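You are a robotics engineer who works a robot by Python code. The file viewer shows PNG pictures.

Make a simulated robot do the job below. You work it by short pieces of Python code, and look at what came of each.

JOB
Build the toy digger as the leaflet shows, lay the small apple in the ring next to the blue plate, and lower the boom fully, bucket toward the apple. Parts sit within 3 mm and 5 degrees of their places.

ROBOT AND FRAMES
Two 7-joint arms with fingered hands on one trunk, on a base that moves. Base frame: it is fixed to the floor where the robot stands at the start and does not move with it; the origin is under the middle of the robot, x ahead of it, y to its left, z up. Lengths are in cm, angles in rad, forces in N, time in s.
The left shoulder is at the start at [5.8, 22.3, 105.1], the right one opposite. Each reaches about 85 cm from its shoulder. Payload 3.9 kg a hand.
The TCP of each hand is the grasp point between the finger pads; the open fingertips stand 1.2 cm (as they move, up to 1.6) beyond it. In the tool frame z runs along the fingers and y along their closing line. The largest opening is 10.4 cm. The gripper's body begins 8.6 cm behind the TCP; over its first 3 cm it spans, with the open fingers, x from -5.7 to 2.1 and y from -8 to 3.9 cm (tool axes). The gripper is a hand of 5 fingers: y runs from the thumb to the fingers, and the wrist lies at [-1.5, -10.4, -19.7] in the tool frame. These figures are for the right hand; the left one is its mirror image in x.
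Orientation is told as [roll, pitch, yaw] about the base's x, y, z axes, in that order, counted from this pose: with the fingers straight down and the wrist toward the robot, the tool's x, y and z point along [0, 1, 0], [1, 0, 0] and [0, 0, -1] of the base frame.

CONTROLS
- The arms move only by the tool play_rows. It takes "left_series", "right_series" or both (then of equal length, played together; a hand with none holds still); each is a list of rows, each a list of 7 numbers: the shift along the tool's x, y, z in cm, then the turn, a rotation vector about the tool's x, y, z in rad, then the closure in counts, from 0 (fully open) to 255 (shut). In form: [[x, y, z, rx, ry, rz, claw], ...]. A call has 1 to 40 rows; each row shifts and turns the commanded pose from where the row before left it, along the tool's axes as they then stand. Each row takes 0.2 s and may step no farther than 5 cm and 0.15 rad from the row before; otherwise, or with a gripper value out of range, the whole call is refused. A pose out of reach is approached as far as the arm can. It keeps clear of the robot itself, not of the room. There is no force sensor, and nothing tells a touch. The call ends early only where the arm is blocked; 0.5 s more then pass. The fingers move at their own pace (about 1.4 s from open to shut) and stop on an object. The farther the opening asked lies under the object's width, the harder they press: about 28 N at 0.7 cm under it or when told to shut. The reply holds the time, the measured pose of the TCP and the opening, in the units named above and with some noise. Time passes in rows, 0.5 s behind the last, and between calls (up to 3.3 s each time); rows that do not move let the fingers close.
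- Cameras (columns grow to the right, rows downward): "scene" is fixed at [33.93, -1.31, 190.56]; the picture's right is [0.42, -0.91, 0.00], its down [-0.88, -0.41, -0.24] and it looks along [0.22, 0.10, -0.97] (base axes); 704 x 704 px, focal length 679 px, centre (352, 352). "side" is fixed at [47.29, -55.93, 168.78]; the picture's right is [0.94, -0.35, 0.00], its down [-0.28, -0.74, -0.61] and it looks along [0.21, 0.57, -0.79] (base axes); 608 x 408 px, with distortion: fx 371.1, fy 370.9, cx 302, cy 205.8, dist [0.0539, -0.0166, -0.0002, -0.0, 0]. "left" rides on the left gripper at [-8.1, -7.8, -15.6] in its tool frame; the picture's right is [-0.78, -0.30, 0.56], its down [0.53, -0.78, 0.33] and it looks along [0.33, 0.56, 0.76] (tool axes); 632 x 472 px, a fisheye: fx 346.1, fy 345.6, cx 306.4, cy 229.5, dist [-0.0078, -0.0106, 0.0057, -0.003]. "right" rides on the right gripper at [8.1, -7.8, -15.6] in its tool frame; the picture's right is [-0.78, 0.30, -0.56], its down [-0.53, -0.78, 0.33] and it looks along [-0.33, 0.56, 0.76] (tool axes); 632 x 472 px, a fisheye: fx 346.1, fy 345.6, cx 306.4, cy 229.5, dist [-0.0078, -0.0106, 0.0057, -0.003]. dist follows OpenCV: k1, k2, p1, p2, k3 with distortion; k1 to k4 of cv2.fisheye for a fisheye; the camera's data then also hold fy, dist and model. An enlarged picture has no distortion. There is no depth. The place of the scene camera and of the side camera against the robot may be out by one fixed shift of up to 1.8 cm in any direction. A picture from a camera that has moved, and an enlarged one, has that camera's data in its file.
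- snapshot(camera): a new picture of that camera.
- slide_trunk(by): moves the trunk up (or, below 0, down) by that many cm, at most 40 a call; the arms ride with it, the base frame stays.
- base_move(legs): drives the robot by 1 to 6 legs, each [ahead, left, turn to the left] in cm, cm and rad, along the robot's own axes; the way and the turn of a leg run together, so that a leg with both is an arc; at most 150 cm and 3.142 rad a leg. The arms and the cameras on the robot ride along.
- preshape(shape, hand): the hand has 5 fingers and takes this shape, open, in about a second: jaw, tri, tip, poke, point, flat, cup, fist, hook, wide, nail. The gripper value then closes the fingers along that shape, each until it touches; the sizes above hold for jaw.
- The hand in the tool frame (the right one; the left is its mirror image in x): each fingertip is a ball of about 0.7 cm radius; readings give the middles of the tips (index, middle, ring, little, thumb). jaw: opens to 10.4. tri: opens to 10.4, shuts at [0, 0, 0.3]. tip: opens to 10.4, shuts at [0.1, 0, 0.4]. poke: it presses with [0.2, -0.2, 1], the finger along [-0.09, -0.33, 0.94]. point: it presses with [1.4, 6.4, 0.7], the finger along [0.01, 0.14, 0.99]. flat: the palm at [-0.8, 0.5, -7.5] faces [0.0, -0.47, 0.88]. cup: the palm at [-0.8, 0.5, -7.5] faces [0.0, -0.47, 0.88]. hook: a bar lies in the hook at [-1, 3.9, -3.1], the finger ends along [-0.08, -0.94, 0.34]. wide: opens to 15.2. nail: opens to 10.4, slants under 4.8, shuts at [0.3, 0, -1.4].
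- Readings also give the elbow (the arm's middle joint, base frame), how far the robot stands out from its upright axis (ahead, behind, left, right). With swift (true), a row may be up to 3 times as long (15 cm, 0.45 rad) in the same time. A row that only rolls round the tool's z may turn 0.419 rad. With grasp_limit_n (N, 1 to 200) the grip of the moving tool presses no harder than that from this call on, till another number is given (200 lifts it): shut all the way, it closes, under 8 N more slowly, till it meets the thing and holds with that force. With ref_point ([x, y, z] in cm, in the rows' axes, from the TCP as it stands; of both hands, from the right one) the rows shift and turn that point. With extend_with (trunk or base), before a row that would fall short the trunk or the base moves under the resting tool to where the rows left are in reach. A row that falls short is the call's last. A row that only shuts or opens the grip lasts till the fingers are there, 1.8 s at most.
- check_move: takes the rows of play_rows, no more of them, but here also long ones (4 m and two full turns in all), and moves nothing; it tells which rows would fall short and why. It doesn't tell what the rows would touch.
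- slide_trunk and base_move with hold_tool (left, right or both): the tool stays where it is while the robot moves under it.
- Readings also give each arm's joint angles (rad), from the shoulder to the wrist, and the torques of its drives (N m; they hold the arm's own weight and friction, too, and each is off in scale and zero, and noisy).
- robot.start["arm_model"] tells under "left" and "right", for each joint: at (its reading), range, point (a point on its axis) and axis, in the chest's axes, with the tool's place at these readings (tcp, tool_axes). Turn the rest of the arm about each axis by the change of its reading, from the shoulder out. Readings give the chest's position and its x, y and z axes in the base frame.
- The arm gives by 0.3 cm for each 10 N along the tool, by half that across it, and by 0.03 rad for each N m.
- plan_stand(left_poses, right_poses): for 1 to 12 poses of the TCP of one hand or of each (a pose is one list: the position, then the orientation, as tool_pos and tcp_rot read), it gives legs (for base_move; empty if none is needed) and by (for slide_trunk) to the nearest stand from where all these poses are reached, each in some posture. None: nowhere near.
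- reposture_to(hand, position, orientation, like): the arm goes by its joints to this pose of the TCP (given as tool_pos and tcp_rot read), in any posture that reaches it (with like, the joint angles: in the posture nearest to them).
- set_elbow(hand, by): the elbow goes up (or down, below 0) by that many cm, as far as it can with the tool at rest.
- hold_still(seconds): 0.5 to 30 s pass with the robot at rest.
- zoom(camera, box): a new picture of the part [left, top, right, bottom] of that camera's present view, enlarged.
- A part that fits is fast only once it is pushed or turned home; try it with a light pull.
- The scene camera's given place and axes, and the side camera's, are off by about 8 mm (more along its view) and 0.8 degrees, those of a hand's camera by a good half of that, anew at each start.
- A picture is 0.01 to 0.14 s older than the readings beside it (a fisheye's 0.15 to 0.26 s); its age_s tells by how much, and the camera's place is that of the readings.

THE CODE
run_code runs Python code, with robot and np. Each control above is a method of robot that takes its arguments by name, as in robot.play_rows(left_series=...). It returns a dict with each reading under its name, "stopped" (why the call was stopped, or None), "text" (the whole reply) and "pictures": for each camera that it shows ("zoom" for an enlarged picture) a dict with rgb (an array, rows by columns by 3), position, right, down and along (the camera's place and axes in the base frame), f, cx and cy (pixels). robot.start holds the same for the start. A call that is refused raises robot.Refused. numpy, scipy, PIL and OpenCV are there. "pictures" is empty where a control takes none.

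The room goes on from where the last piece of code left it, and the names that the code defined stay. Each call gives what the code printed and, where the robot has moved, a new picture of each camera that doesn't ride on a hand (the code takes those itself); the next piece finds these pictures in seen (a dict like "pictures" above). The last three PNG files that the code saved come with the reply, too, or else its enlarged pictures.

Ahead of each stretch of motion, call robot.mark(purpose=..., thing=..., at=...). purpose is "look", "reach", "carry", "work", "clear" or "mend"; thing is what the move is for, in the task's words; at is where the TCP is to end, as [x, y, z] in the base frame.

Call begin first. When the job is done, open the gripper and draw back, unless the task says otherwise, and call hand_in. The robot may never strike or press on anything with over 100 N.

Request:
begin()

```text
The code runs in /workdir/runs/start0.
time: 0.0
left_tool_pos: [50.79, 21.26, 110.01]
left_tcp_rot: [0.001, 0.003, -0.001]
left_opening: 10.36
left_shape: jaw
left_fingertips: [[-0.58, 5.82, 0.26], [1.08, 5.95, 0.42], [2.79, 6.03, -0.03], [4.32, 5.65, -1.9], [0.01, -5.89, 0.1]]
left_joint angles: [1.808, 0.695, -0.792, 1.798, 1.196, -2.012, 0.846]
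left_joint torques: [15.81, -1.97, 7.43, 0.34, -0.65, 0.5, -0.17]
left_elbow: [31.97, 42.18, 108.27]
right_tool_pos: [39.91, -17.59, 104.77]
right_tcp_rot: [0.001, 0.002, -0.001]
right_opening: 10.35
right_shape: jaw
right_fingertips: [[0.55, 5.82, 0.24], [-1.09, 5.85, 0.46], [-2.76, 5.86, 0.02], [-4.22, 5.67, -1.92], [0.0, -5.95, 0.21]]
right_joint angles: [1.836, 0.806, -0.878, 2.255, -1.702, 2.011, -1.854]
right_joint torques: [11.45, -1.74, 5.22, -1.49, -0.69, -0.06, 0.02]
right_elbow: [29.16, -44.81, 108.68]
trunk travel left (down, up): [-17.5, 21.6]
robot x, y, heading: [-0.04, 0.12, -0.002]
stands out: [58.3, 42.4, 50.2, 52.5]
chest position: [2.16, -0.01, 105.72]
chest axes: [[0.9857, 0.0, -0.1684], [0.0, 1.0, 0.0], [0.1684, 0.0, 0.9857]]
at 0 s; pictures: scene, side
```

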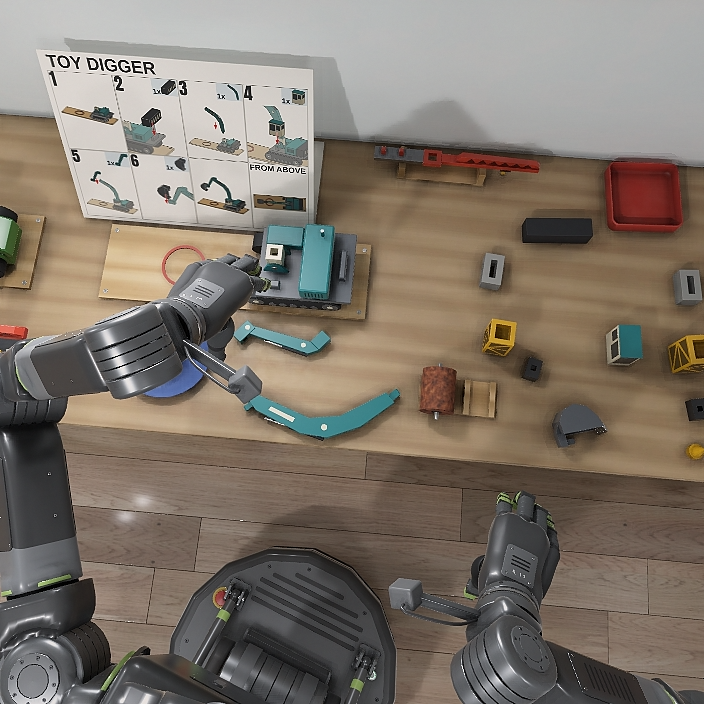

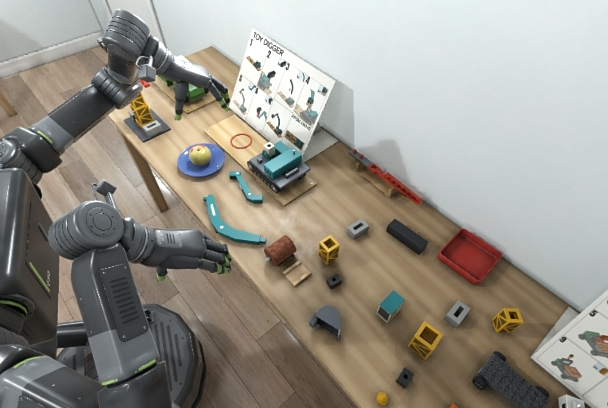

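```python
import numpy as np, cv2, json
from PIL import Image
print(robot.start.keys())
print(robot.start['arm_model'])
def save(p,name):
    Image.fromarray(p['rgb'].astype(np.uint8)).save(name)
r=robot.zoom(camera='scene',box=[30,40,190,200]); p=r['pictures']['zoom']; print(p['rgb'].shape,{k:v for k,v in p.items() if k!='rgb'}); save(p,'a1.png')
r=robot.zoom(camera='scene',box=[170,60,330,220]); p=r['pictures']['zoom']; save(p,'a2.png')
r=robot.zoom(camera='scene',box=[30,30,330,240]); p=r['pictures']['zoom']; save(p,'a3.png')
print(r['text'])
```

```text
dict_keys(['stopped', 'text', 'time', 'left_tool_pos', 'left_tcp_rot', 'left_opening', 'left_shape', 'left_fingertips', 'left_joint angles', 'left_joint torques', 'left_elbow', 'right_tool_pos', 'right_tcp_rot', 'right_opening', 'right_shape', 'right_fingertips', 'right_joint angles', 'right_joint torques', 'right_elbow', 'trunk travel left (down, up)', 'robot x, y, heading', 'stands out', 'chest position', 'chest axes', 'pictures', 'arm_model'])
{'left': {'at': [1.80851, 0.69464, -0.79151, 1.79821, 1.19607, -2.01184, 0.84579], 'range': [[-1.15192, 2.96706], [-0.40143, 2.56563], [-2.56563, 2.56563], [0.03491, 2.51327], [-2.86234, 2.86234], [-2.00713, 2.00713], [-3.00197, 3.00197]], 'point': [[3.79, 15.35, 0.04], [3.79, 22.3, 0.04], [11.13, 28.59, 1.83], [28.8, 42.18, 7.59], [31.34, 36.63, 15.36], [33.4, 22.71, 30.36], [37.41, 22.71, 26.59]], 'axis': [[0.0, -1.0, 0.0], [-0.2373, 0.0, 0.9714], [-0.7464, -0.6401, -0.1823], [0.6058, -0.5399, -0.5844], [-0.1002, 0.6769, -0.7292], [-0.5129, -0.6632, -0.5451], [-0.7283, -0.0001, 0.6853]], 'slides': [False, False, False, False, False, False, False], 'tcp': [47.04, 21.21, 12.68], 'tool_axes': [[-0.0001, 1.0, 0.0], [0.9856, 0.0001, 0.1692], [0.1692, 0.0001, -0.9856]]}, 'right':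 {'at': [1.83574, 0.80599, -0.87773, 2.25444, -1.70239, 2.01114, -1.85371], 'range': [[-1.15192, 2.96706], [-0.40143, 2.56563], [-2.56563, 2.56563], [0.03491, 2.51327], [-2.86234, 2.86234], [-2.00713, 2.00713], [-3.00197, 3.00197]], 'point': [[3.79, -15.36, 0.04], [3.79, -22.31, 0.04], [10.36, -29.4, 1.83], [26.41, -44.88, 7.54], [26.58, -36.92, 13.39], [23.75, -19.06, 23.18], [27.76, -19.06, 19.41]], 'axis': [[0.0, -1.0, 0.0], [0.2636, 0.0, -0.9646], [0.6679, -0.7215, 0.1825], [-0.6475, -0.4424, 0.6206], [-0.1373, 0.8687, 0.476], [-0.6581, 0.2791, -0.6993], [0.7282, -0.0001, -0.6854]], 'slides': [False, False, False, False, False, False, False], 'tcp': [37.38, -17.56, 5.51], 'tool_axes': [[0.0, 1.0, -0.0001], [0.9856, 0.0, 0.1691], [0.1691, -0.0001, -0.9856]]}}
(704, 704, 3) {'position': array([ 33.93,  -1.31, 190.56]), 'right': array([ 0.4241, -0.9056,  0.    ]), 'down': array([-0.8787, -0.4114, -0.2423]), 'along': array([ 0.2194,  0.1027, -0.9702]), 'f': 2989.1, 'cx': 1416.8, 'cy': 1372.8, 'age_s': 0.034}
2.35 times; it has an f, cx and cy of its own
at 0 s; pictures: a1.png, a2.png, a3.png
```

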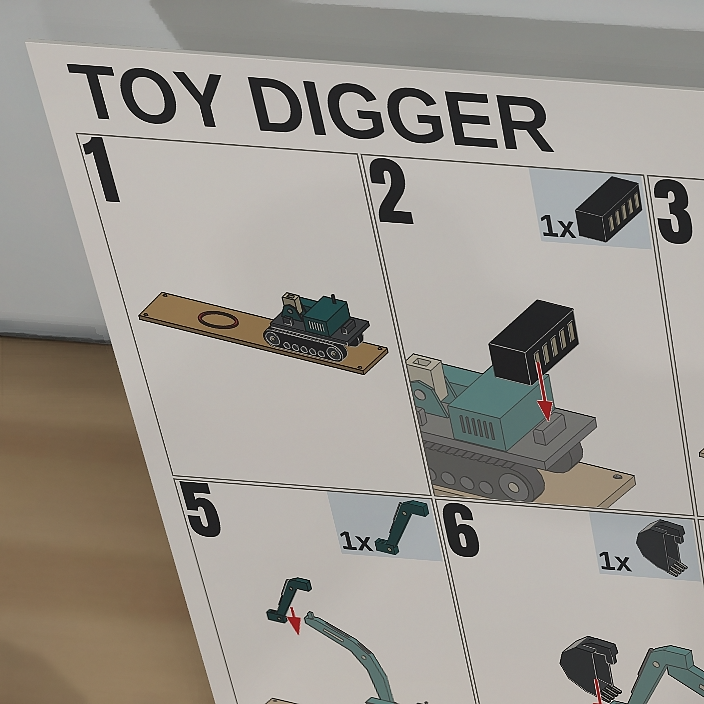

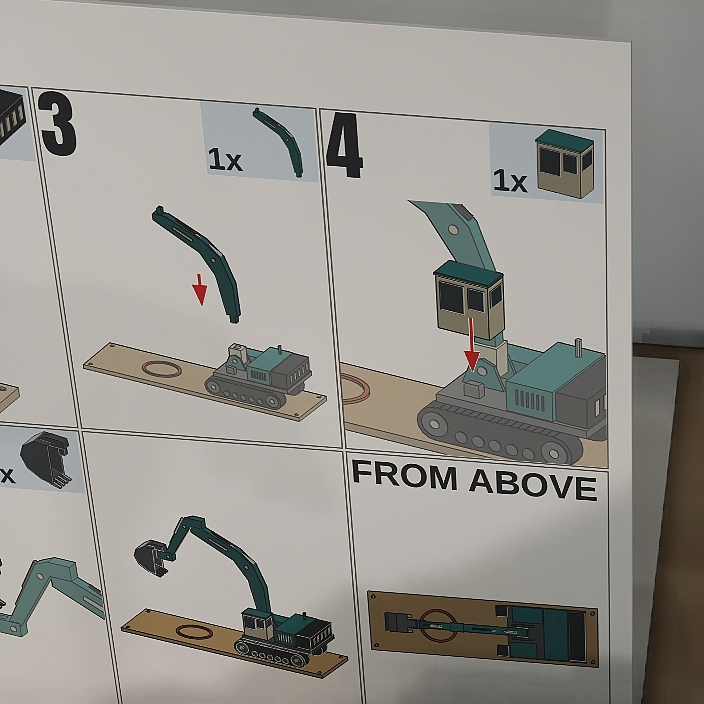

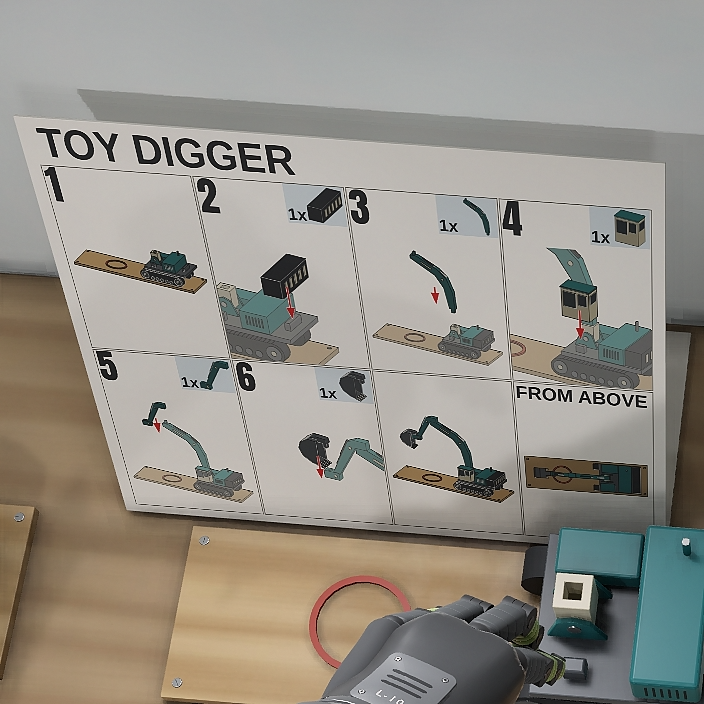

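```python
def Z(cam,box,name):
    r=robot.zoom(camera=cam,box=box); p=r['pictures']['zoom']; save(p,name); return p
Z('scene',[68,135,158,225],'a1.png')
Z('scene',[130,145,210,225],'a2.png')
Z('scene',[188,155,258,225],'a3.png')
```

```text
at 0 s; pictures: a1.png, a2.png, a3.png
```

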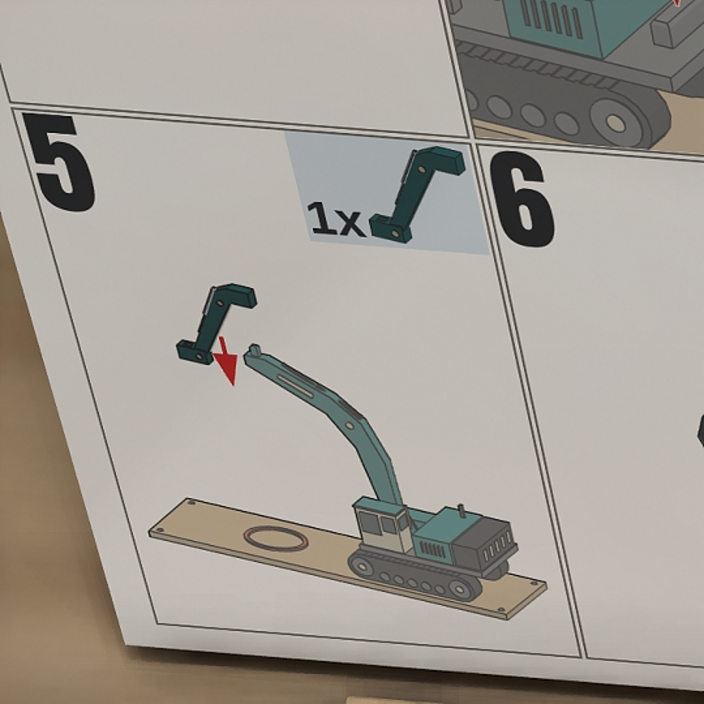

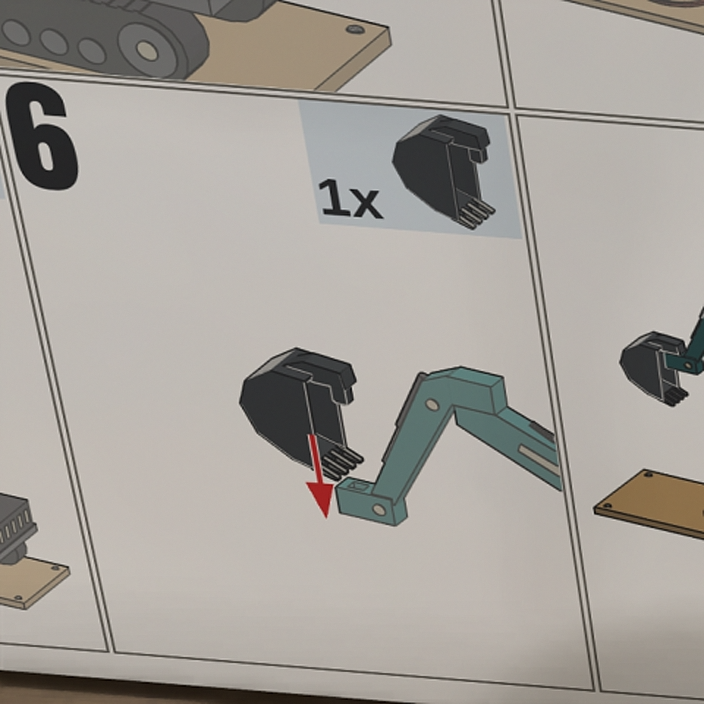

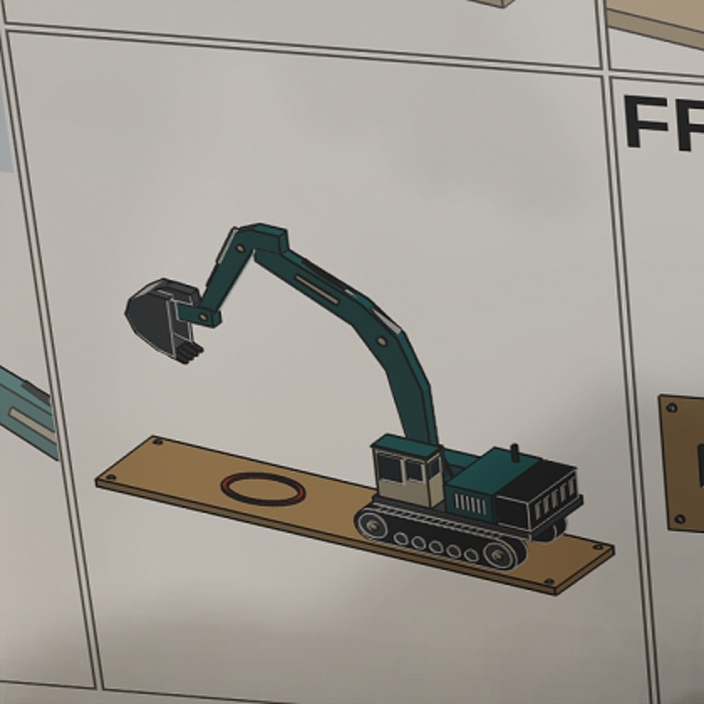

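```python
Z('scene',[240,205,380,345],'a1.png')
Z('scene',[220,290,420,490],'a2.png')
Z('scene',[470,190,704,470],'a3.png')
```

```text
at 0 s; pictures: a1.png, a2.png, a3.png
```

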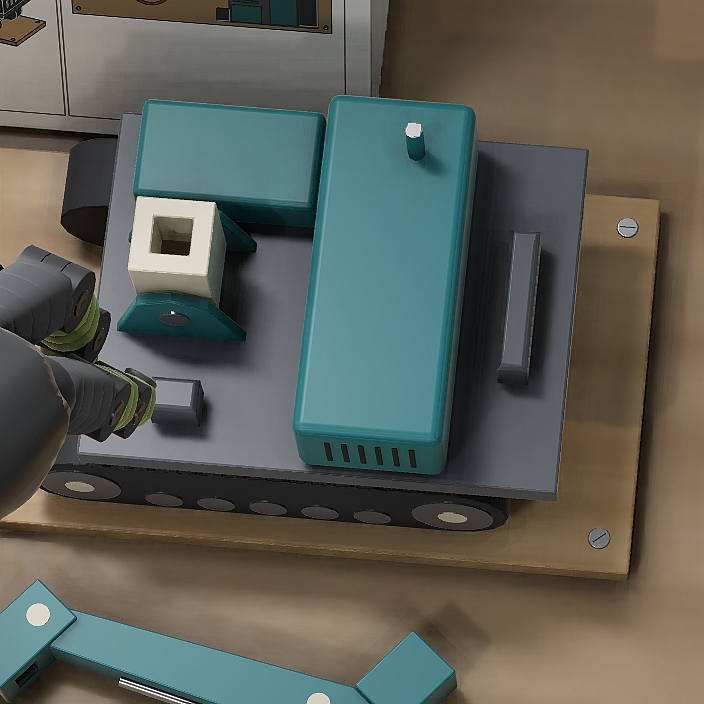

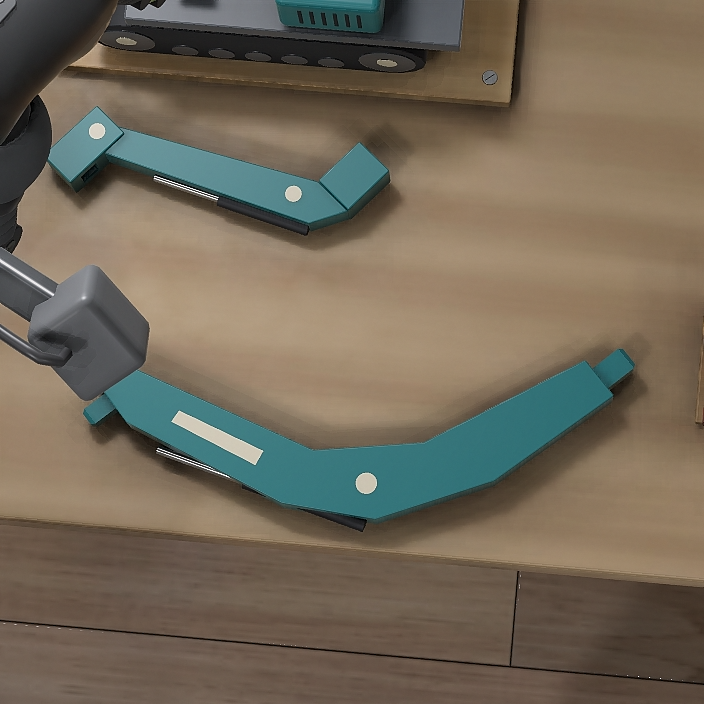

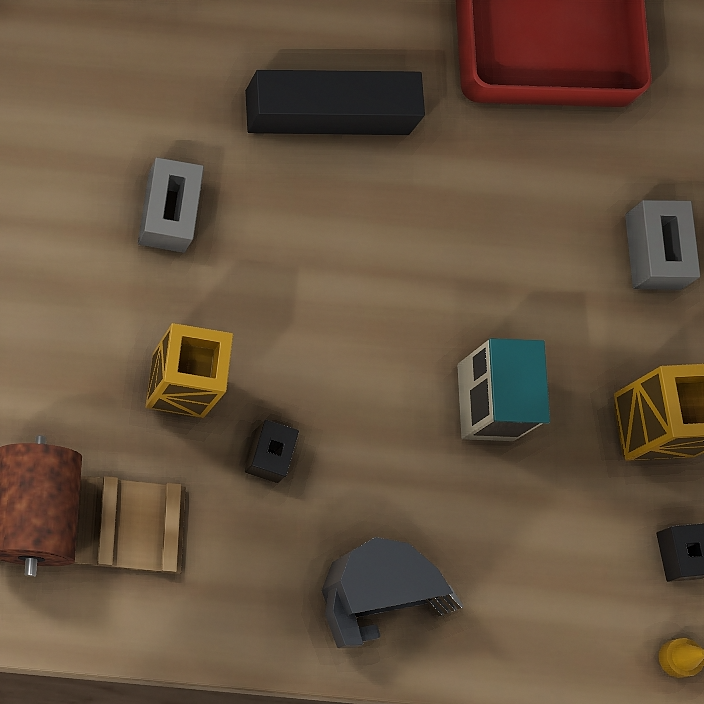

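```python
Z('side',[235,125,325,205],'a1.png')
Z('side',[160,120,290,260],'a2.png')
Z('side',[290,200,480,380],'a3.png')
```

```text
at 0 s; pictures: a1.png, a2.png, a3.png
```

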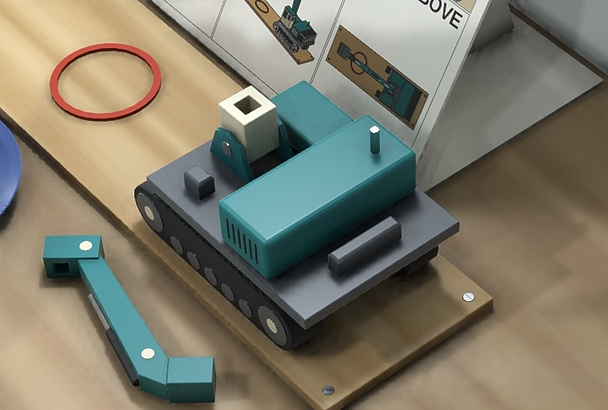

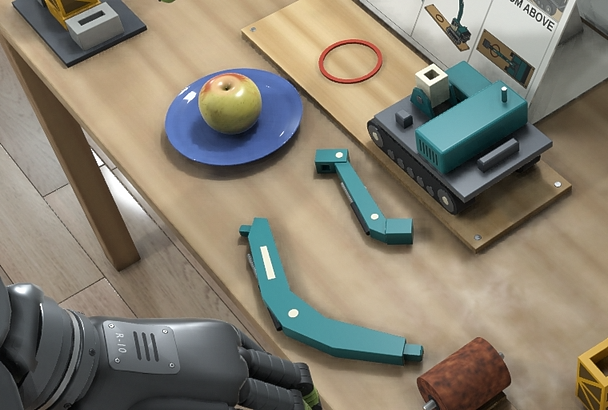

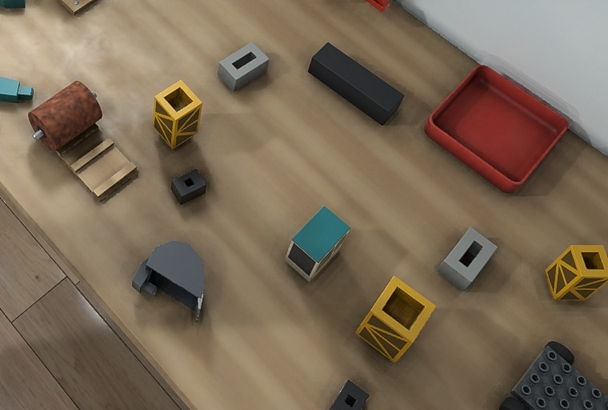

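```python
Z('side',[90,20,260,190],'a1.png')
Z('side',[400,230,608,408],'a2.png')
Z('scene',[0,170,250,420],'a3.png')
```

```text
at 0 s; pictures: a1.png, a2.png, a3.png
```

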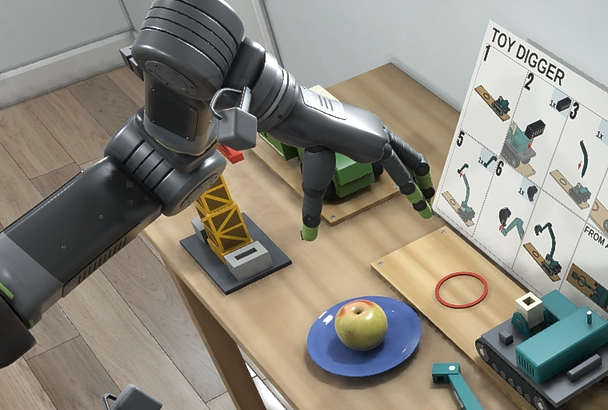

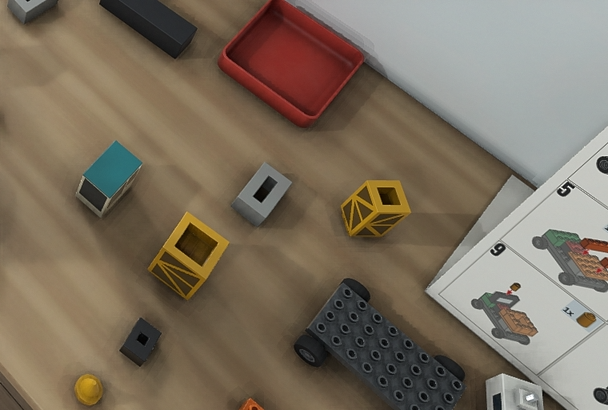

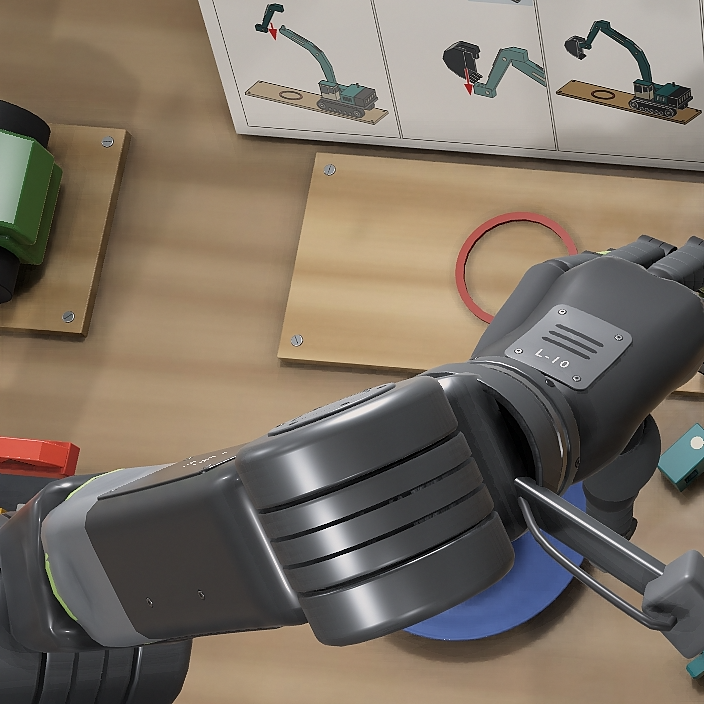

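```python
Z('scene',[112,70,184,158],'a1.png')
Z('scene',[240,80,312,168],'a2.png')
Z('scene',[246,165,316,235],'a3.png')
```

```text
at 0 s; pictures: a1.png, a2.png, a3.png
```

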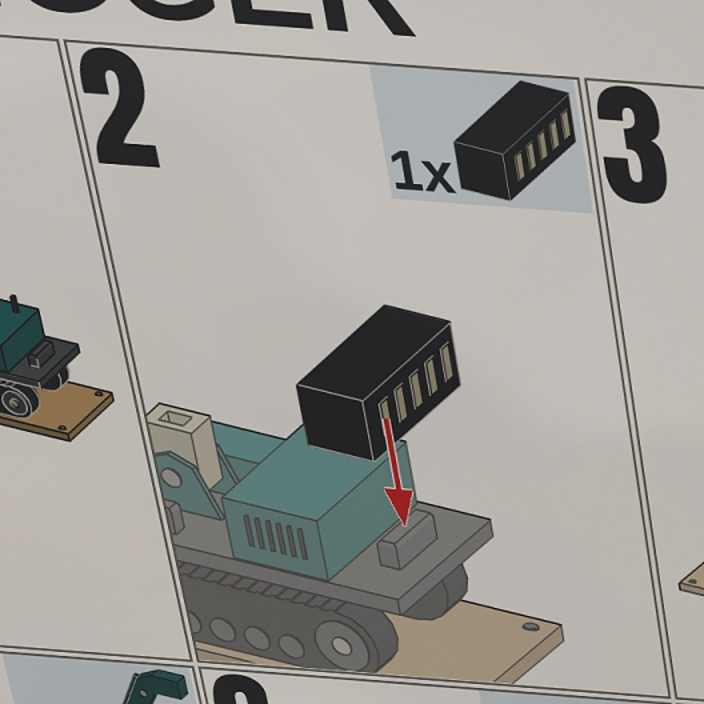

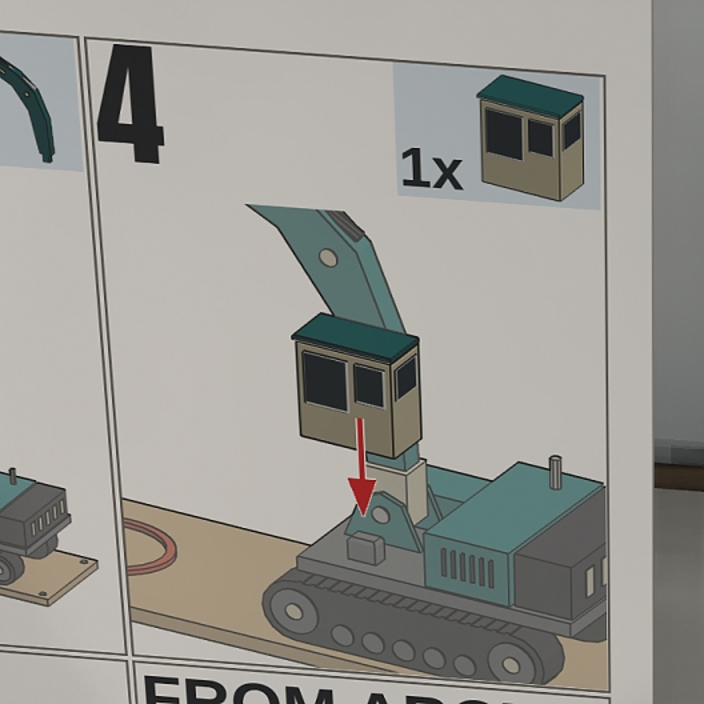

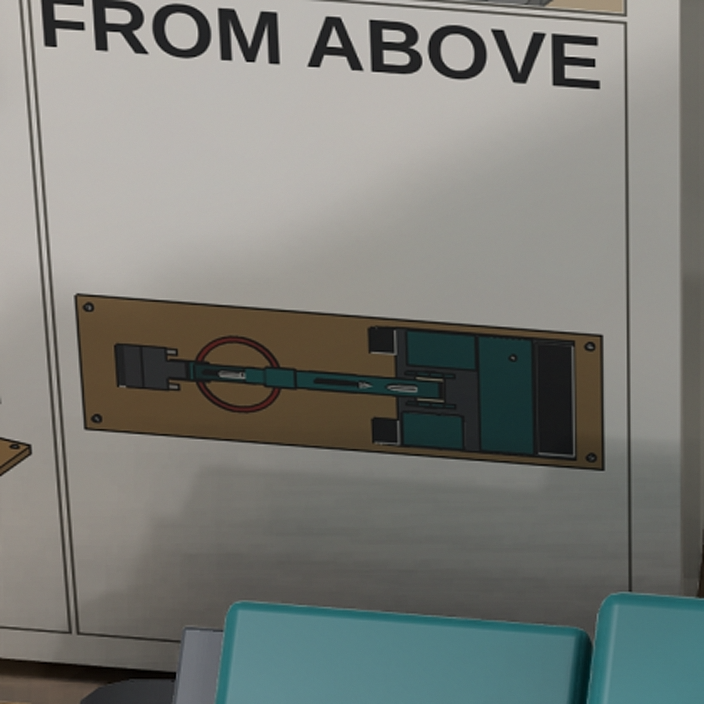

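```python
r=robot.snapshot(camera='left'); pl=r['pictures']['left']; save(pl,'a1.png'); print({k:v for k,v in pl.items() if k!='rgb'})
r=robot.snapshot(camera='right'); pr=r['pictures']['right']; save(pr,'a2.png'); print({k:v for k,v in pr.items() if k!='rgb'})
print({k:v for k,v in robot.start['pictures']['side'].items() if k!='rgb'})
print({k:v for k,v in robot.start['pictures']['scene'].items() if k!='rgb'})
print(r.keys())
import os; print(os.getcwd(), os.listdir('.'))
```

```text
{'position': array([ 43.04,  13.15, 125.77]), 'right': array([-0.2968, -0.776 , -0.5565]), 'down': array([-0.7766,  0.5352, -0.332 ]), 'along': array([ 0.5555,  0.3337, -0.7616]), 'f': 346.1, 'cx': 306.4, 'cy': 229.5, 'fy': 345.6, 'dist': array([-0.0078, -0.0106,  0.0057, -0.003 ]), 'model': 'fisheye', 'age_s': 0.244}
{'position': array([ 32.22,  -9.45, 120.31]), 'right': array([ 0.2965, -0.775 ,  0.558 ]), 'down': array([-0.7774, -0.5353, -0.3304]), 'along': array([ 0.5548, -0.3358, -0.7612]), 'f': 346.1, 'cx': 306.4, 'cy': 229.5, 'fy': 345.6, 'dist': array([-0.0078, -0.0106,  0.0057, -0.003 ]), 'model': 'fisheye', 'age_s': 0.244}
{'position': array([ 47.29, -55.93, 168.78]), 'right': array([ 0.9366, -0.3503,  0.    ]), 'down': array([-0.2767, -0.7398, -0.6133]), 'along': array([ 0.2148,  0.5745, -0.7898]), 'f': 371.1, 'cx': 302.0, 'cy': 205.8, 'fy': 370.9, 'dist': array([ 0.0539, -0.0166, -0.0002, -0.    ,  0.    ]), 'model': 'radial', 'age_s': 0.031}
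{'position': array([ 33.93,  -1.31, 190.56]), 'right': array([ 0.4241, -0.9056,  0.    ]), 'down': array([-0.8787, -0.4114, -0.2423]), 'along': array([ 0.2194,  0.1027, -0.9702]), 'f': 679.3, 'cx': 352.0, 'cy': 352.0, 'age_s': 0.034}
dict_keys(['stopped', 'text', 'taken', 'pictures'])
/workdir/runs/start0 ['a1.png', 'now.json', '.link', 'a3.png', 'a2.png', '.new', '.mark', '.shown', 'printed.txt', 'pics']
at 0 s; pictures: a1.png, a2.png
```

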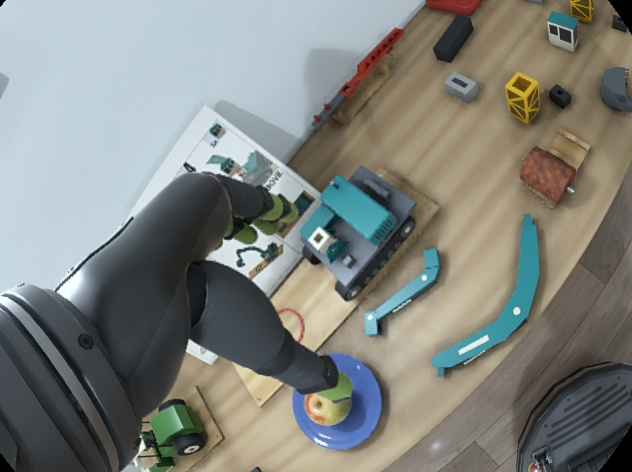

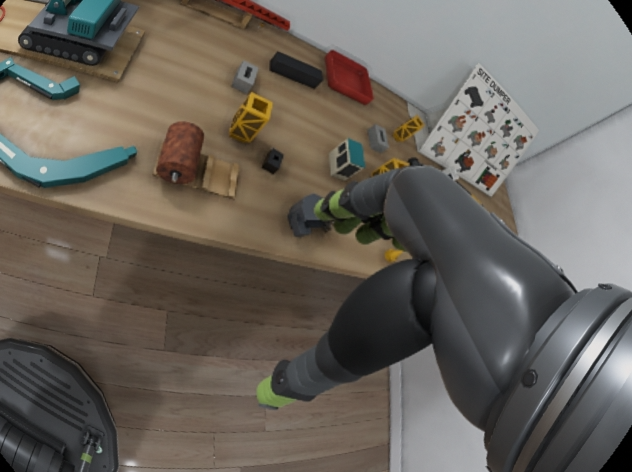

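```python
lib=r'''
import numpy as np, cv2, pickle
from PIL import Image, ImageDraw
from scipy.spatial.transform import Rotation as Rot
from scipy.optimize import least_squares
np.set_printoptions(precision=3,suppress=True,linewidth=160)
def save(p,name):
    a=p['rgb'] if isinstance(p,dict) else p
    Image.fromarray(a.astype(np.uint8)).save(name)
def camR(p): return np.array([p['right'],p['down'],p['along']],float).T
def orth(R):
    u,s,vt=np.linalg.svd(R); return u@vt
def pix2n(p,uv):
    uv=np.array(uv,float).reshape(-1,1,2)
    K=np.array([[p['f'],0,p['cx']],[0,p.get('fy',p['f']),p['cy']],[0,0,1.]])
    m=p.get('model')
    if m=='fisheye':
        x=(uv[:,0,0]-K[0,2])/K[0,0]; y=(uv[:,0,1]-K[1,2])/K[1,1]; td=np.hypot(x,y); t=td.copy(); k=p['dist']
        for i in range(20): t=td/(1+k[0]*t**2+k[1]*t**4+k[2]*t**6+k[3]*t**8)
        s=np.sin(t)/np.maximum(td,1e-9)
        return np.c_[x*s,y*s,np.cos(t)]
    elif m=='radial':
        n=cv2.undistortPoints(uv,K,np.array(p['dist'],float)).reshape(-1,2)
    else:
        n=np.c_[(uv[:,0,0]-K[0,2])/K[0,0],(uv[:,0,1]-K[1,2])/K[1,1]]
    d=np.c_[n,np.ones(len(n))]
    return d/np.linalg.norm(d,axis=1)[:,None]
def ray(p,uv):
    d=pix2n(p,uv)@orth(camR(p)).T
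    return np.array(p['position'],float), d[0] if len(d)==1 else d
def proj(p,X):
    X=np.array(X,float); one=X.ndim==1; X=X.reshape(-1,3)
    c=(X-p['position'])@orth(camR(p))
    m=p.get('model'); fy=p.get('fy',p['f'])
    if m=='fisheye':
        r=np.hypot(c[:,0],c[:,1]); t=np.arctan2(r,c[:,2]); k=p['dist']
        td=t*(1+k[0]*t**2+k[1]*t**4+k[2]*t**6+k[3]*t**8); x=c[:,0]/np.maximum(r,1e-9)*td; y=c[:,1]/np.maximum(r,1e-9)*td
    else:
        x=c[:,0]/c[:,2]; y=c[:,1]/c[:,2]
        if m=='radial':
            k=p['dist']; r2=x*x+y*y; s=1+k[0]*r2+k[1]*r2*r2+k[4]*r2**3
            x,y=x*s+2*k[2]*x*y+k[3]*(r2+2*x*x), y*s+k[2]*(r2+2*y*y)+2*k[3]*x*y
    o=np.c_[p['f']*x+p['cx'],fy*y+p['cy']]
    return o[0] if one else o
def onz(p,uv,z):
    o,d=ray(p,uv)
    if d.ndim==1: return o+d*(z-o[2])/d[2]
    return o+d*((z-o[2])/d[:,2])[:,None]
def onplane(p,uv,P,n):
    o,d=ray(p,uv); n=np.array(n,float)
    if d.ndim==1: return o+d*((np.array(P)-o)@n)/(d@n)
    return o+d*(((np.array(P)-o)@n)/(d@n))[:,None]
def tri(*obs):
    A=np.zeros((3,3)); b=np.zeros(3); rs=[]
    for p,uv in obs:
        o,d=ray(p,uv); M=np.eye(3)-np.outer(d,d); A+=M; b+=M@o; rs.append((o,M))
    X=np.linalg.solve(A,b)
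    return X,np.array([np.linalg.norm(M@(X-o)) for o,M in rs])
R0=np.array([[0,1,0],[1,0,0],[0,0,-1.]]).T
def rpy2R(rpy): return Rot.from_euler('xyz',rpy).as_matrix()@R0
def R2rpy(R): return Rot.from_matrix(R@R0.T).as_euler('xyz')
def rv(v): return Rot.from_rotvec(v).as_matrix()
def Rz(a): return rv([0,0,a])
def unit(v): v=np.array(v,float); return v/np.linalg.norm(v)
'''
open('lib.py','w').write(lib); exec(lib)
S0=robot.start['pictures']['scene']; D0=robot.start['pictures']['side']
pts={'dot_boom':[(S0,(324,427)),(D0,(218,227)),(pl,(516,311)),(pr,(44,170))],
'exh':[(S0,(322.4,231)),(D0,(288,144.5))],
'dot_st1':[(S0,(247.5,327.3)),(D0,(233.5,173.5))],
}
for k,v in pts.items(): print(k,tri(*v))
print(tri((pl,(516,311)),(pr,(44,170))))
```

```text
dot_boom (array([46.592,  9.618, 79.264]), array([1.007, 0.908, 1.508, 1.17 ]))
exh (array([71.525, 21.221, 93.805]), array([0.271, 0.271]))
dot_st1 (array([55.192, 28.024, 80.846]), array([0.021, 0.021]))
(array([48.282, 10.251, 75.079]), array([0.048, 0.048]))
at 0 s; pictures: none, as the robot has not moved
```

```python
lib2=r'''
BASEP={}
def snap(cam):
    p=robot.snapshot(camera=cam)['pictures'][cam]; BASEP[cam]=p; return p
def Zb(cam,box):
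    return robot.zoom(camera=cam,box=[float(b) for b in box])['pictures']['zoom']
def Zc(cam,uv,mag):
    H,W={'scene':(704,704),'side':(408,608),'left':(472,632),'right':(472,632)}[cam]
    w=W/mag/2; h=H/mag/2
    u=min(max(uv[0],w),W-w); v=min(max(uv[1],h),H-h)
    p=Zb(cam,[round(u-w),round(v-h),round(u+w),round(v+h)]); p['cam']=cam; return p
def grid(p,step=50,scale=1,gain=1.0,gamma=1.0):
    a=p['rgb'] if isinstance(p,dict) else p
    a=np.clip(255*(np.clip(a*gain/255.,0,1))**gamma,0,255)
    im=Image.fromarray(a.astype(np.uint8)); W,H=im.size
    im=im.resize((int(W*scale),int(H*scale)),Image.BICUBIC); d=ImageDraw.Draw(im)
    for x in range(0,W,step):
        d.line([((x+.5)*scale,0),((x+.5)*scale,6)],fill=(255,255,0)); d.text((x*scale+2,6),str(x),fill=(255,255,0))
    for y in range(0,H,step):
        d.line([(0,(y+.5)*scale),(6,(y+.5)*scale)],fill=(255,255,0)); d.text((8,y*scale-4),str(y),fill=(255,255,0))
    return np.array(im)
'''
open('lib2.py','w').write(lib2); exec(lib2)
zl1=Zc('left',(375,230),3.2); save(zl1,'a1.png'); print({k:v for k,v in zl1.items() if k!='rgb'},zl1['rgb'].shape)
zr1=Zc('right',(85,70),3.2); save(zr1,'a2.png')
zl2=Zc('left',(470,300),2.5); save(zl2,'a3.png')
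```

```text
{'position': array([ 43.04,  13.15, 125.77]), 'right': array([-0.297, -0.776, -0.556]), 'down': array([-0.777,  0.535, -0.332]), 'along': array([ 0.555,  0.334, -0.762]), 'f': 1009.0, 'cx': 90.0, 'cy': 314.2, 'age_s': 0.244, 'cam': 'left'} (632, 632, 3)
at 0 s; pictures: a1.png, a2.png, a3.png
```

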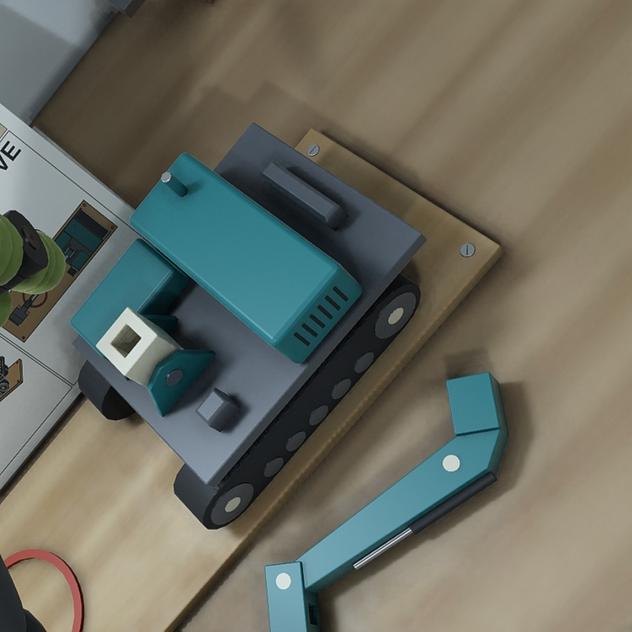

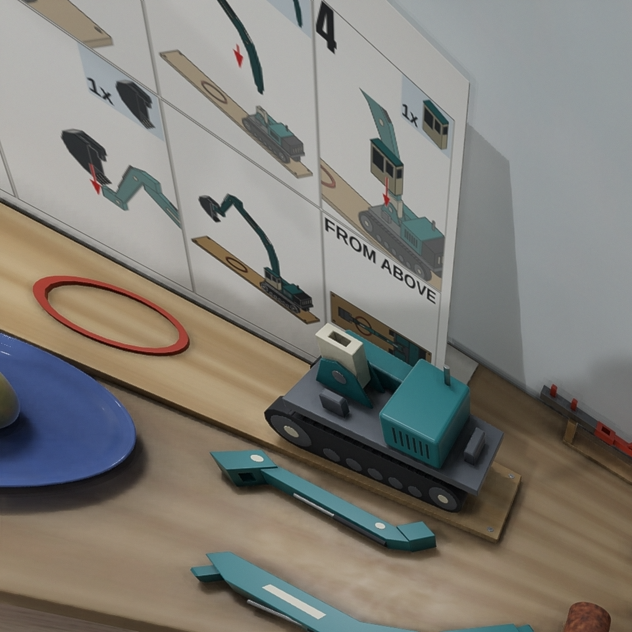

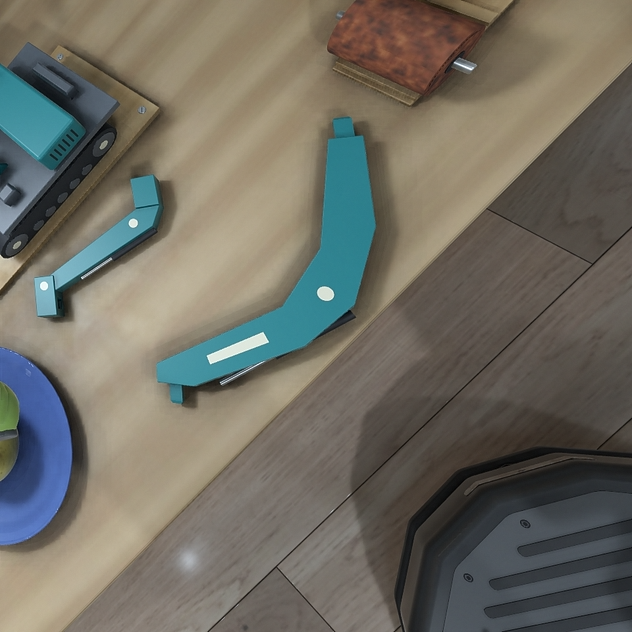

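```python
zs1=Zb('scene',[225,205,385,365]); zs1['cam']='scene'; save(zs1,'a1.png')
zd1=Zb('side',[200,125,330,255]); zd1['cam']='side'; save(zd1,'a2.png'); print(zd1['rgb'].shape)
zr2=Zb('right',[20,0,150,130]); zr2['cam']='right'; save(zr2,'a3.png')
```

```text
(410, 608, 3)
at 0 s; pictures: a1.png, a2.png, a3.png
```

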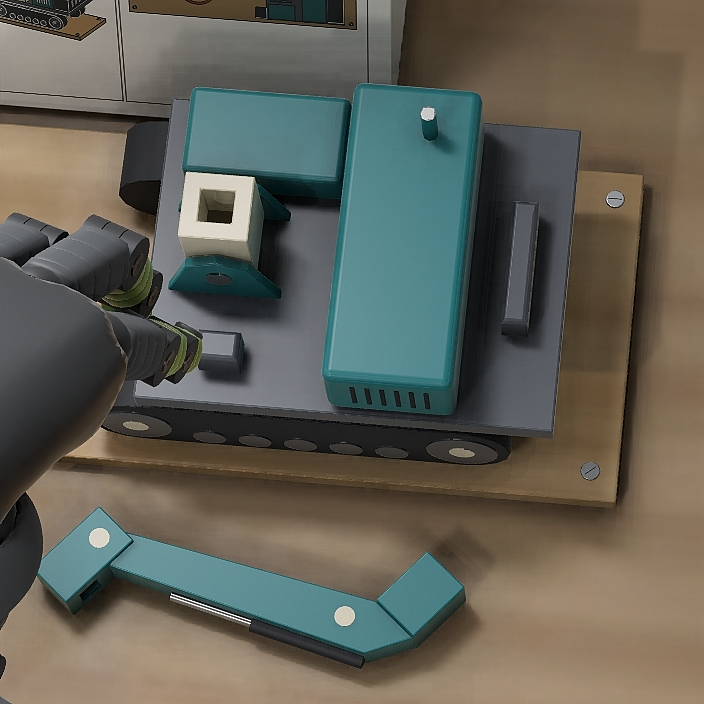

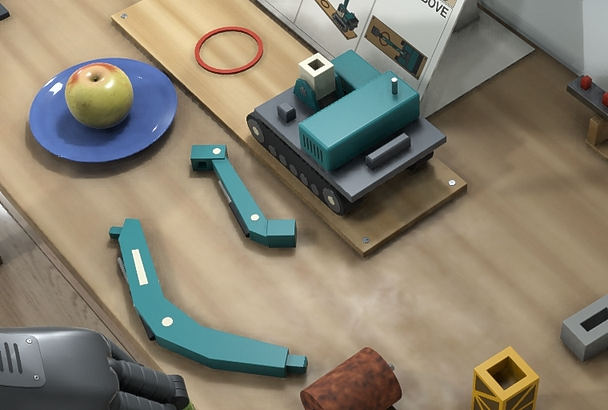

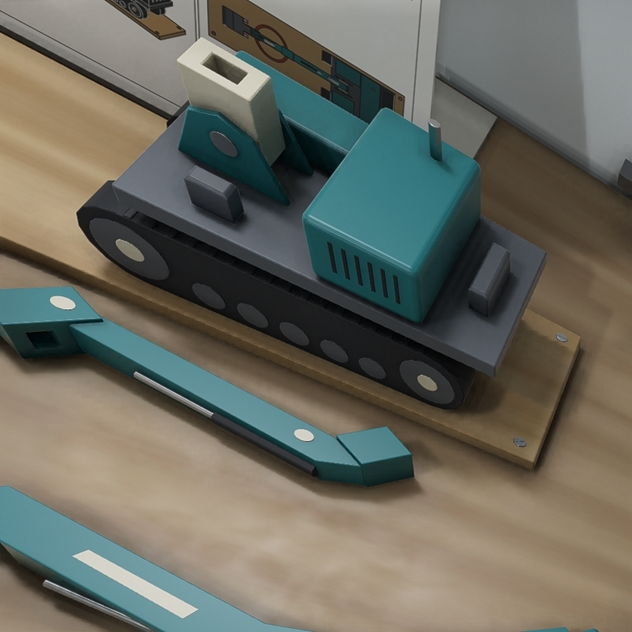

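```python
zr3=Zb('right',[220,30,390,200]); zr3['cam']='right'; save(zr3,'a1.png')
zl3=Zb('left',[425,0,625,200]); zl3['cam']='left'; save(zl3,'a2.png')
zs2=Zb('scene',[465,200,685,420]); zs2['cam']='scene'; save(zs2,'a3.png')
```

```text
at 0 s; pictures: a1.png, a2.png, a3.png
```

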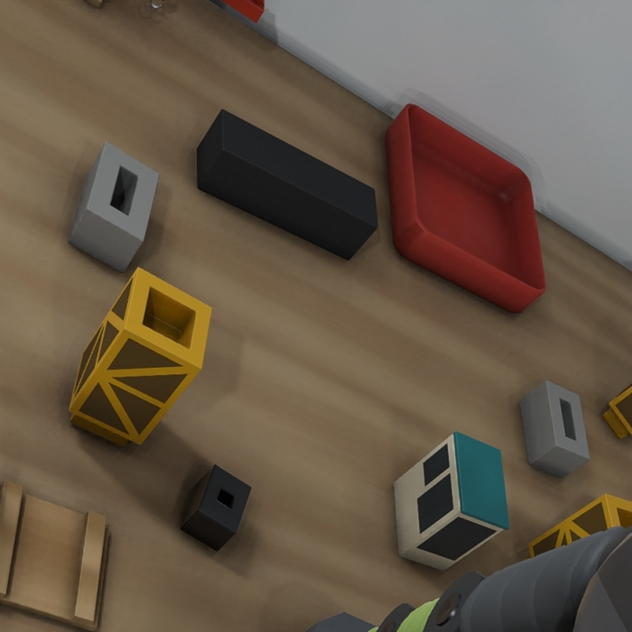

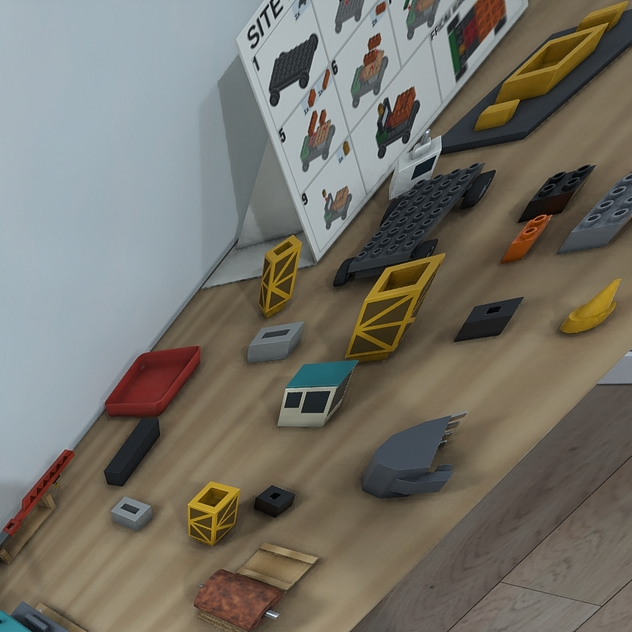

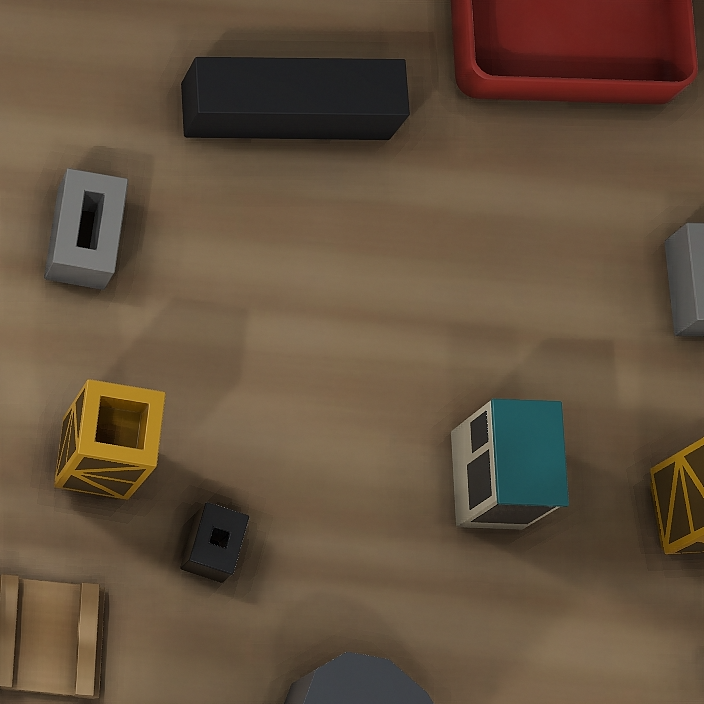

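```python
def blob(p,uv,r=9,thr=None):
    a=p['rgb'].astype(float); u,v=int(round(uv[0])),int(round(uv[1]))
    w=a[v-r*2:v+r*2+1,u-r*2:u+r*2+1,0]
    c=np.median(w[2*r-1:2*r+2,2*r-1:2*r+2]); bg=np.median(np.r_[w[0],w[-1],w[:,0],w[:,-1]])
    m=(w>(c+bg)/2).astype(np.uint8); n,l=cv2.connectedComponents(m); k=l[2*r,2*r]
    ys,xs=np.nonzero(l==k); return (u-2*r+xs.mean(),v-2*r+ys.mean())
for p,c in [(zl1,'left'),(zl2,'left'),(zr1,'right')]: p['cam']=c
zs3=Zb('scene',[220,290,420,490]); zs3['cam']='scene'
zd2=Zb('side',[290,200,480,380]); zd2['cam']='side'
zr4=Zb('right',[0,100,150,230]); zr4['cam']='right'; save(zr4,'a1.png')
OBS={}
def add(p,**kw):
    for k,uv in kw.items(): OBS.setdefault(k,[]).append((p,tuple(uv)))
add(zs1,exh=(428,114),scf=(615,199),scn=(590,470.5),d1=blob(zs1,(99,538)),d2=blob(zs1,(344,616)),hl=blob(zs1,(137,426)),hr=blob(zs1,(462,452)),pnr=(552,431),pfr=(580,131),sfl=(187,173),sfr=(255,175),snr=(247,240),snl=(178,236))
add(zl1,exh=(165.5,176.5),scf=(313.5,149.5),scn=(467,249.5),d1=blob(zl1,(283,581)),d2=blob(zl1,(451,463)),hl=blob(zl1,(232,504)),hr=blob(zl1,(395.5,316)),pnr=(425,237),pfr=(253,123),sfl=(97,345),sfr=(128,307),snr=(157,337),snl=(126,377))
add(zr2,exh=(434,124),scf=(561,338),scn=(519,442),d1=blob(zr2,(62,302)),d2=blob(zr2,(304,435)),hl=blob(zr2,(129,250)),hr=blob(zr2,(426.5,382.5)),pfr=(546,253),sfl=(203,38),sfr=(270,77),snr=(250,101),snl=(178,61))
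add(zd1,exh=(394.5,80),scf=(452,182.5),scn=(365.5,240),d1=blob(zd1,(216.5,151),4),d2=blob(zd1,(254.5,217),4),db=blob(zd1,(167,321.5),5))
add(zs3,db=blob(zs3,(366,483))); add(zl2,db=blob(zl2,(325,293)))
add(zs2,yfl=(88,380),yfr=(165,390),ynr=(157,466),ynl=(77,455),cfl=(492,400),cfr=(561,401),cnr=(569,505),cnl=(497,504),gfl=(68,169),gfr=(127,178),gnr=(115,273),gnl=(53,263))
add(zr3,yfl=(137,268),yfr=(211,308),ynr=(201,369),ynl=(124,329),cfl=(455,432),cfr=(500,449),cnr=(509,529),cnl=(461,511),gfl=(106,142),gfr=(158,174),gnr=(143,241),gnl=(86,207))
add(zl3,yfl=(188,508),yfr=(210,482),ynr=(239,488),ynl=(217,514),cfl=(285,387),cfr=(304,364),cnr=(357,361),cnl=(340,385))
add(zd2,yfl=(180,80),yfr=(202,102),ynr=(177,118),ynl=(154,96),cfl=(325,207),cfr=(350,227),cnr=(318,261),cnl=(292,240))
lib3=r'''
CAL={c:np.zeros(6) for c in ['scene','side','left','right']}
def fix(p,cal=None):
    cal=cal or CAL; c=cal[p['cam']]; R=orth(camR(p)); q=dict(p)
    q['position']=np.array(p['position'])+R@c[:3]; R2=R@rv(c[3:])
    q['right'],q['down'],q['along']=R2.T; return q
'''
open('lib3.py','w').write(lib3); exec(lib3)
def BA(OBS,extra=None,verbose=True):
    names=list(OBS); cams=['scene','side','left','right']
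    X0=np.array([tri(*[(fix(p),uv) for p,uv in OBS[k]])[0] for k in names])
    Rs=orth(camR(S0)); Rd=orth(camR(D0))
    def res(x,detail=False):
        cal={c:x[6*i:6*i+6] for i,c in enumerate(cams)}; sh=x[24:27]; X=x[27:].reshape(-1,3); r=[]; cache={}; det=[]
        for k,P in zip(names,X):
            for p,uv in OBS[k]:
                if id(p) not in cache: cache[id(p)]=fix(p,cal)
                e=proj(cache[id(p)],P)-uv; r+=list(e/p.get('sig',1.0)); det.append((k,p['cam'],e))
        r+=list((cal['scene'][:3]-Rs.T@sh)/[.5,.5,.9])+list((cal['side'][:3]-Rd.T@sh)/[.5,.5,.9])+list(sh/0.8)
        r+=list(cal['scene'][3:]/0.009)+list(cal['side'][3:]/0.009)
        for c in ['left','right']: r+=list(cal[c][:3]/0.3)+list(cal[c][3:]/0.006)
        if extra: r+=list(extra(dict(zip(names,X)),cal))
        return det if detail else np.array(r)
    x0=np.r_[np.concatenate([CAL[c] for c in cams]),0,0,0,X0.ravel()]
    s=least_squares(res,x0,loss='soft_l1',f_scale=2.0)
    for i,c in enumerate(cams): CAL[c]=s.x[6*i:6*i+6].copy()
    P=dict(zip(names,s.x[27:].reshape(-1,3)))
    if verbose:
        print('cost',s.cost,'shift',s.x[24:27]); print(CAL)
        for k,c,e in res(s.x,True):
            if np.linalg.norm(e)>2: print('  big',k,c,e)
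    return P
def lev(P,cal):
    r=[]
    for g in [('scf','scn'),('d1','d2'),('hl','hr'),('pnr','pfr'),('sfl','sfr','snr','snl'),('yfl','yfr','ynr','ynl'),('cfl','cfr','cnr','cnl'),('gfl','gfr','gnr','gnl')]:
        if g==('d1','d2'): continue
        z=np.array([P[k][2] for k in g]); r+=list((z-z.mean())/0.02)
    return r
P=BA(OBS,lev)
for k,v in P.items(): print(k,v)
```

```text
cost 38.772000894944384 shift [ 0.313 -0.718 -0.564]
{'scene': array([ 0.751, -0.215,  0.99 ,  0.011, -0.003, -0.006]), 'side': array([ 0.51 ,  1.341, -0.476, -0.   ,  0.006,  0.001]), 'left': array([ 0.   , -0.158, -0.48 , -0.006,  0.009, -0.006]), 'right': array([-0.458, -0.112,  0.127, -0.002,  0.001,  0.001])}
  big pnr left [-1.732 -1.8  ]
  big yfl left [ 0.094 -3.21 ]
  big ynr side [-0.804  2.167]
exh [75.368 23.129 86.89 ]
scf [79.513 17.178 76.058]
scn [68.549 13.13  76.058]
d1 [57.455 29.258 77.106]
d2 [58.769 19.137 77.001]
hl [61.986 29.872 77.929]
hr [66.504 17.784 77.931]
pnr [67.667 14.378 81.484]
pfr [79.397 18.745 81.489]
sfl [69.701 30.422 86.015]
sfr [70.662 28.103 86.011]
snr [68.236 27.194 86.008]
snl [67.279 29.558 86.009]
db [47.535  9.676 77.055]
yfl [74.603 -8.038 83.515]
yfr [ 75.782 -11.827  83.516]
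ynr [ 71.944 -12.932  83.518]
ynl [70.745 -9.092 83.523]
cfl [ 83.424 -27.552  81.499]
cfr [ 84.884 -30.79   81.511]
cnr [ 79.761 -32.983  81.504]
cnl [ 78.248 -29.672  81.503]
gfl [87.484 -2.735 78.071]
gfr [88.371 -5.87  78.069]
gnr [82.961 -7.351 78.072]
gnl [82.077 -4.067 78.074]
at 0 s; pictures: a1.png
```

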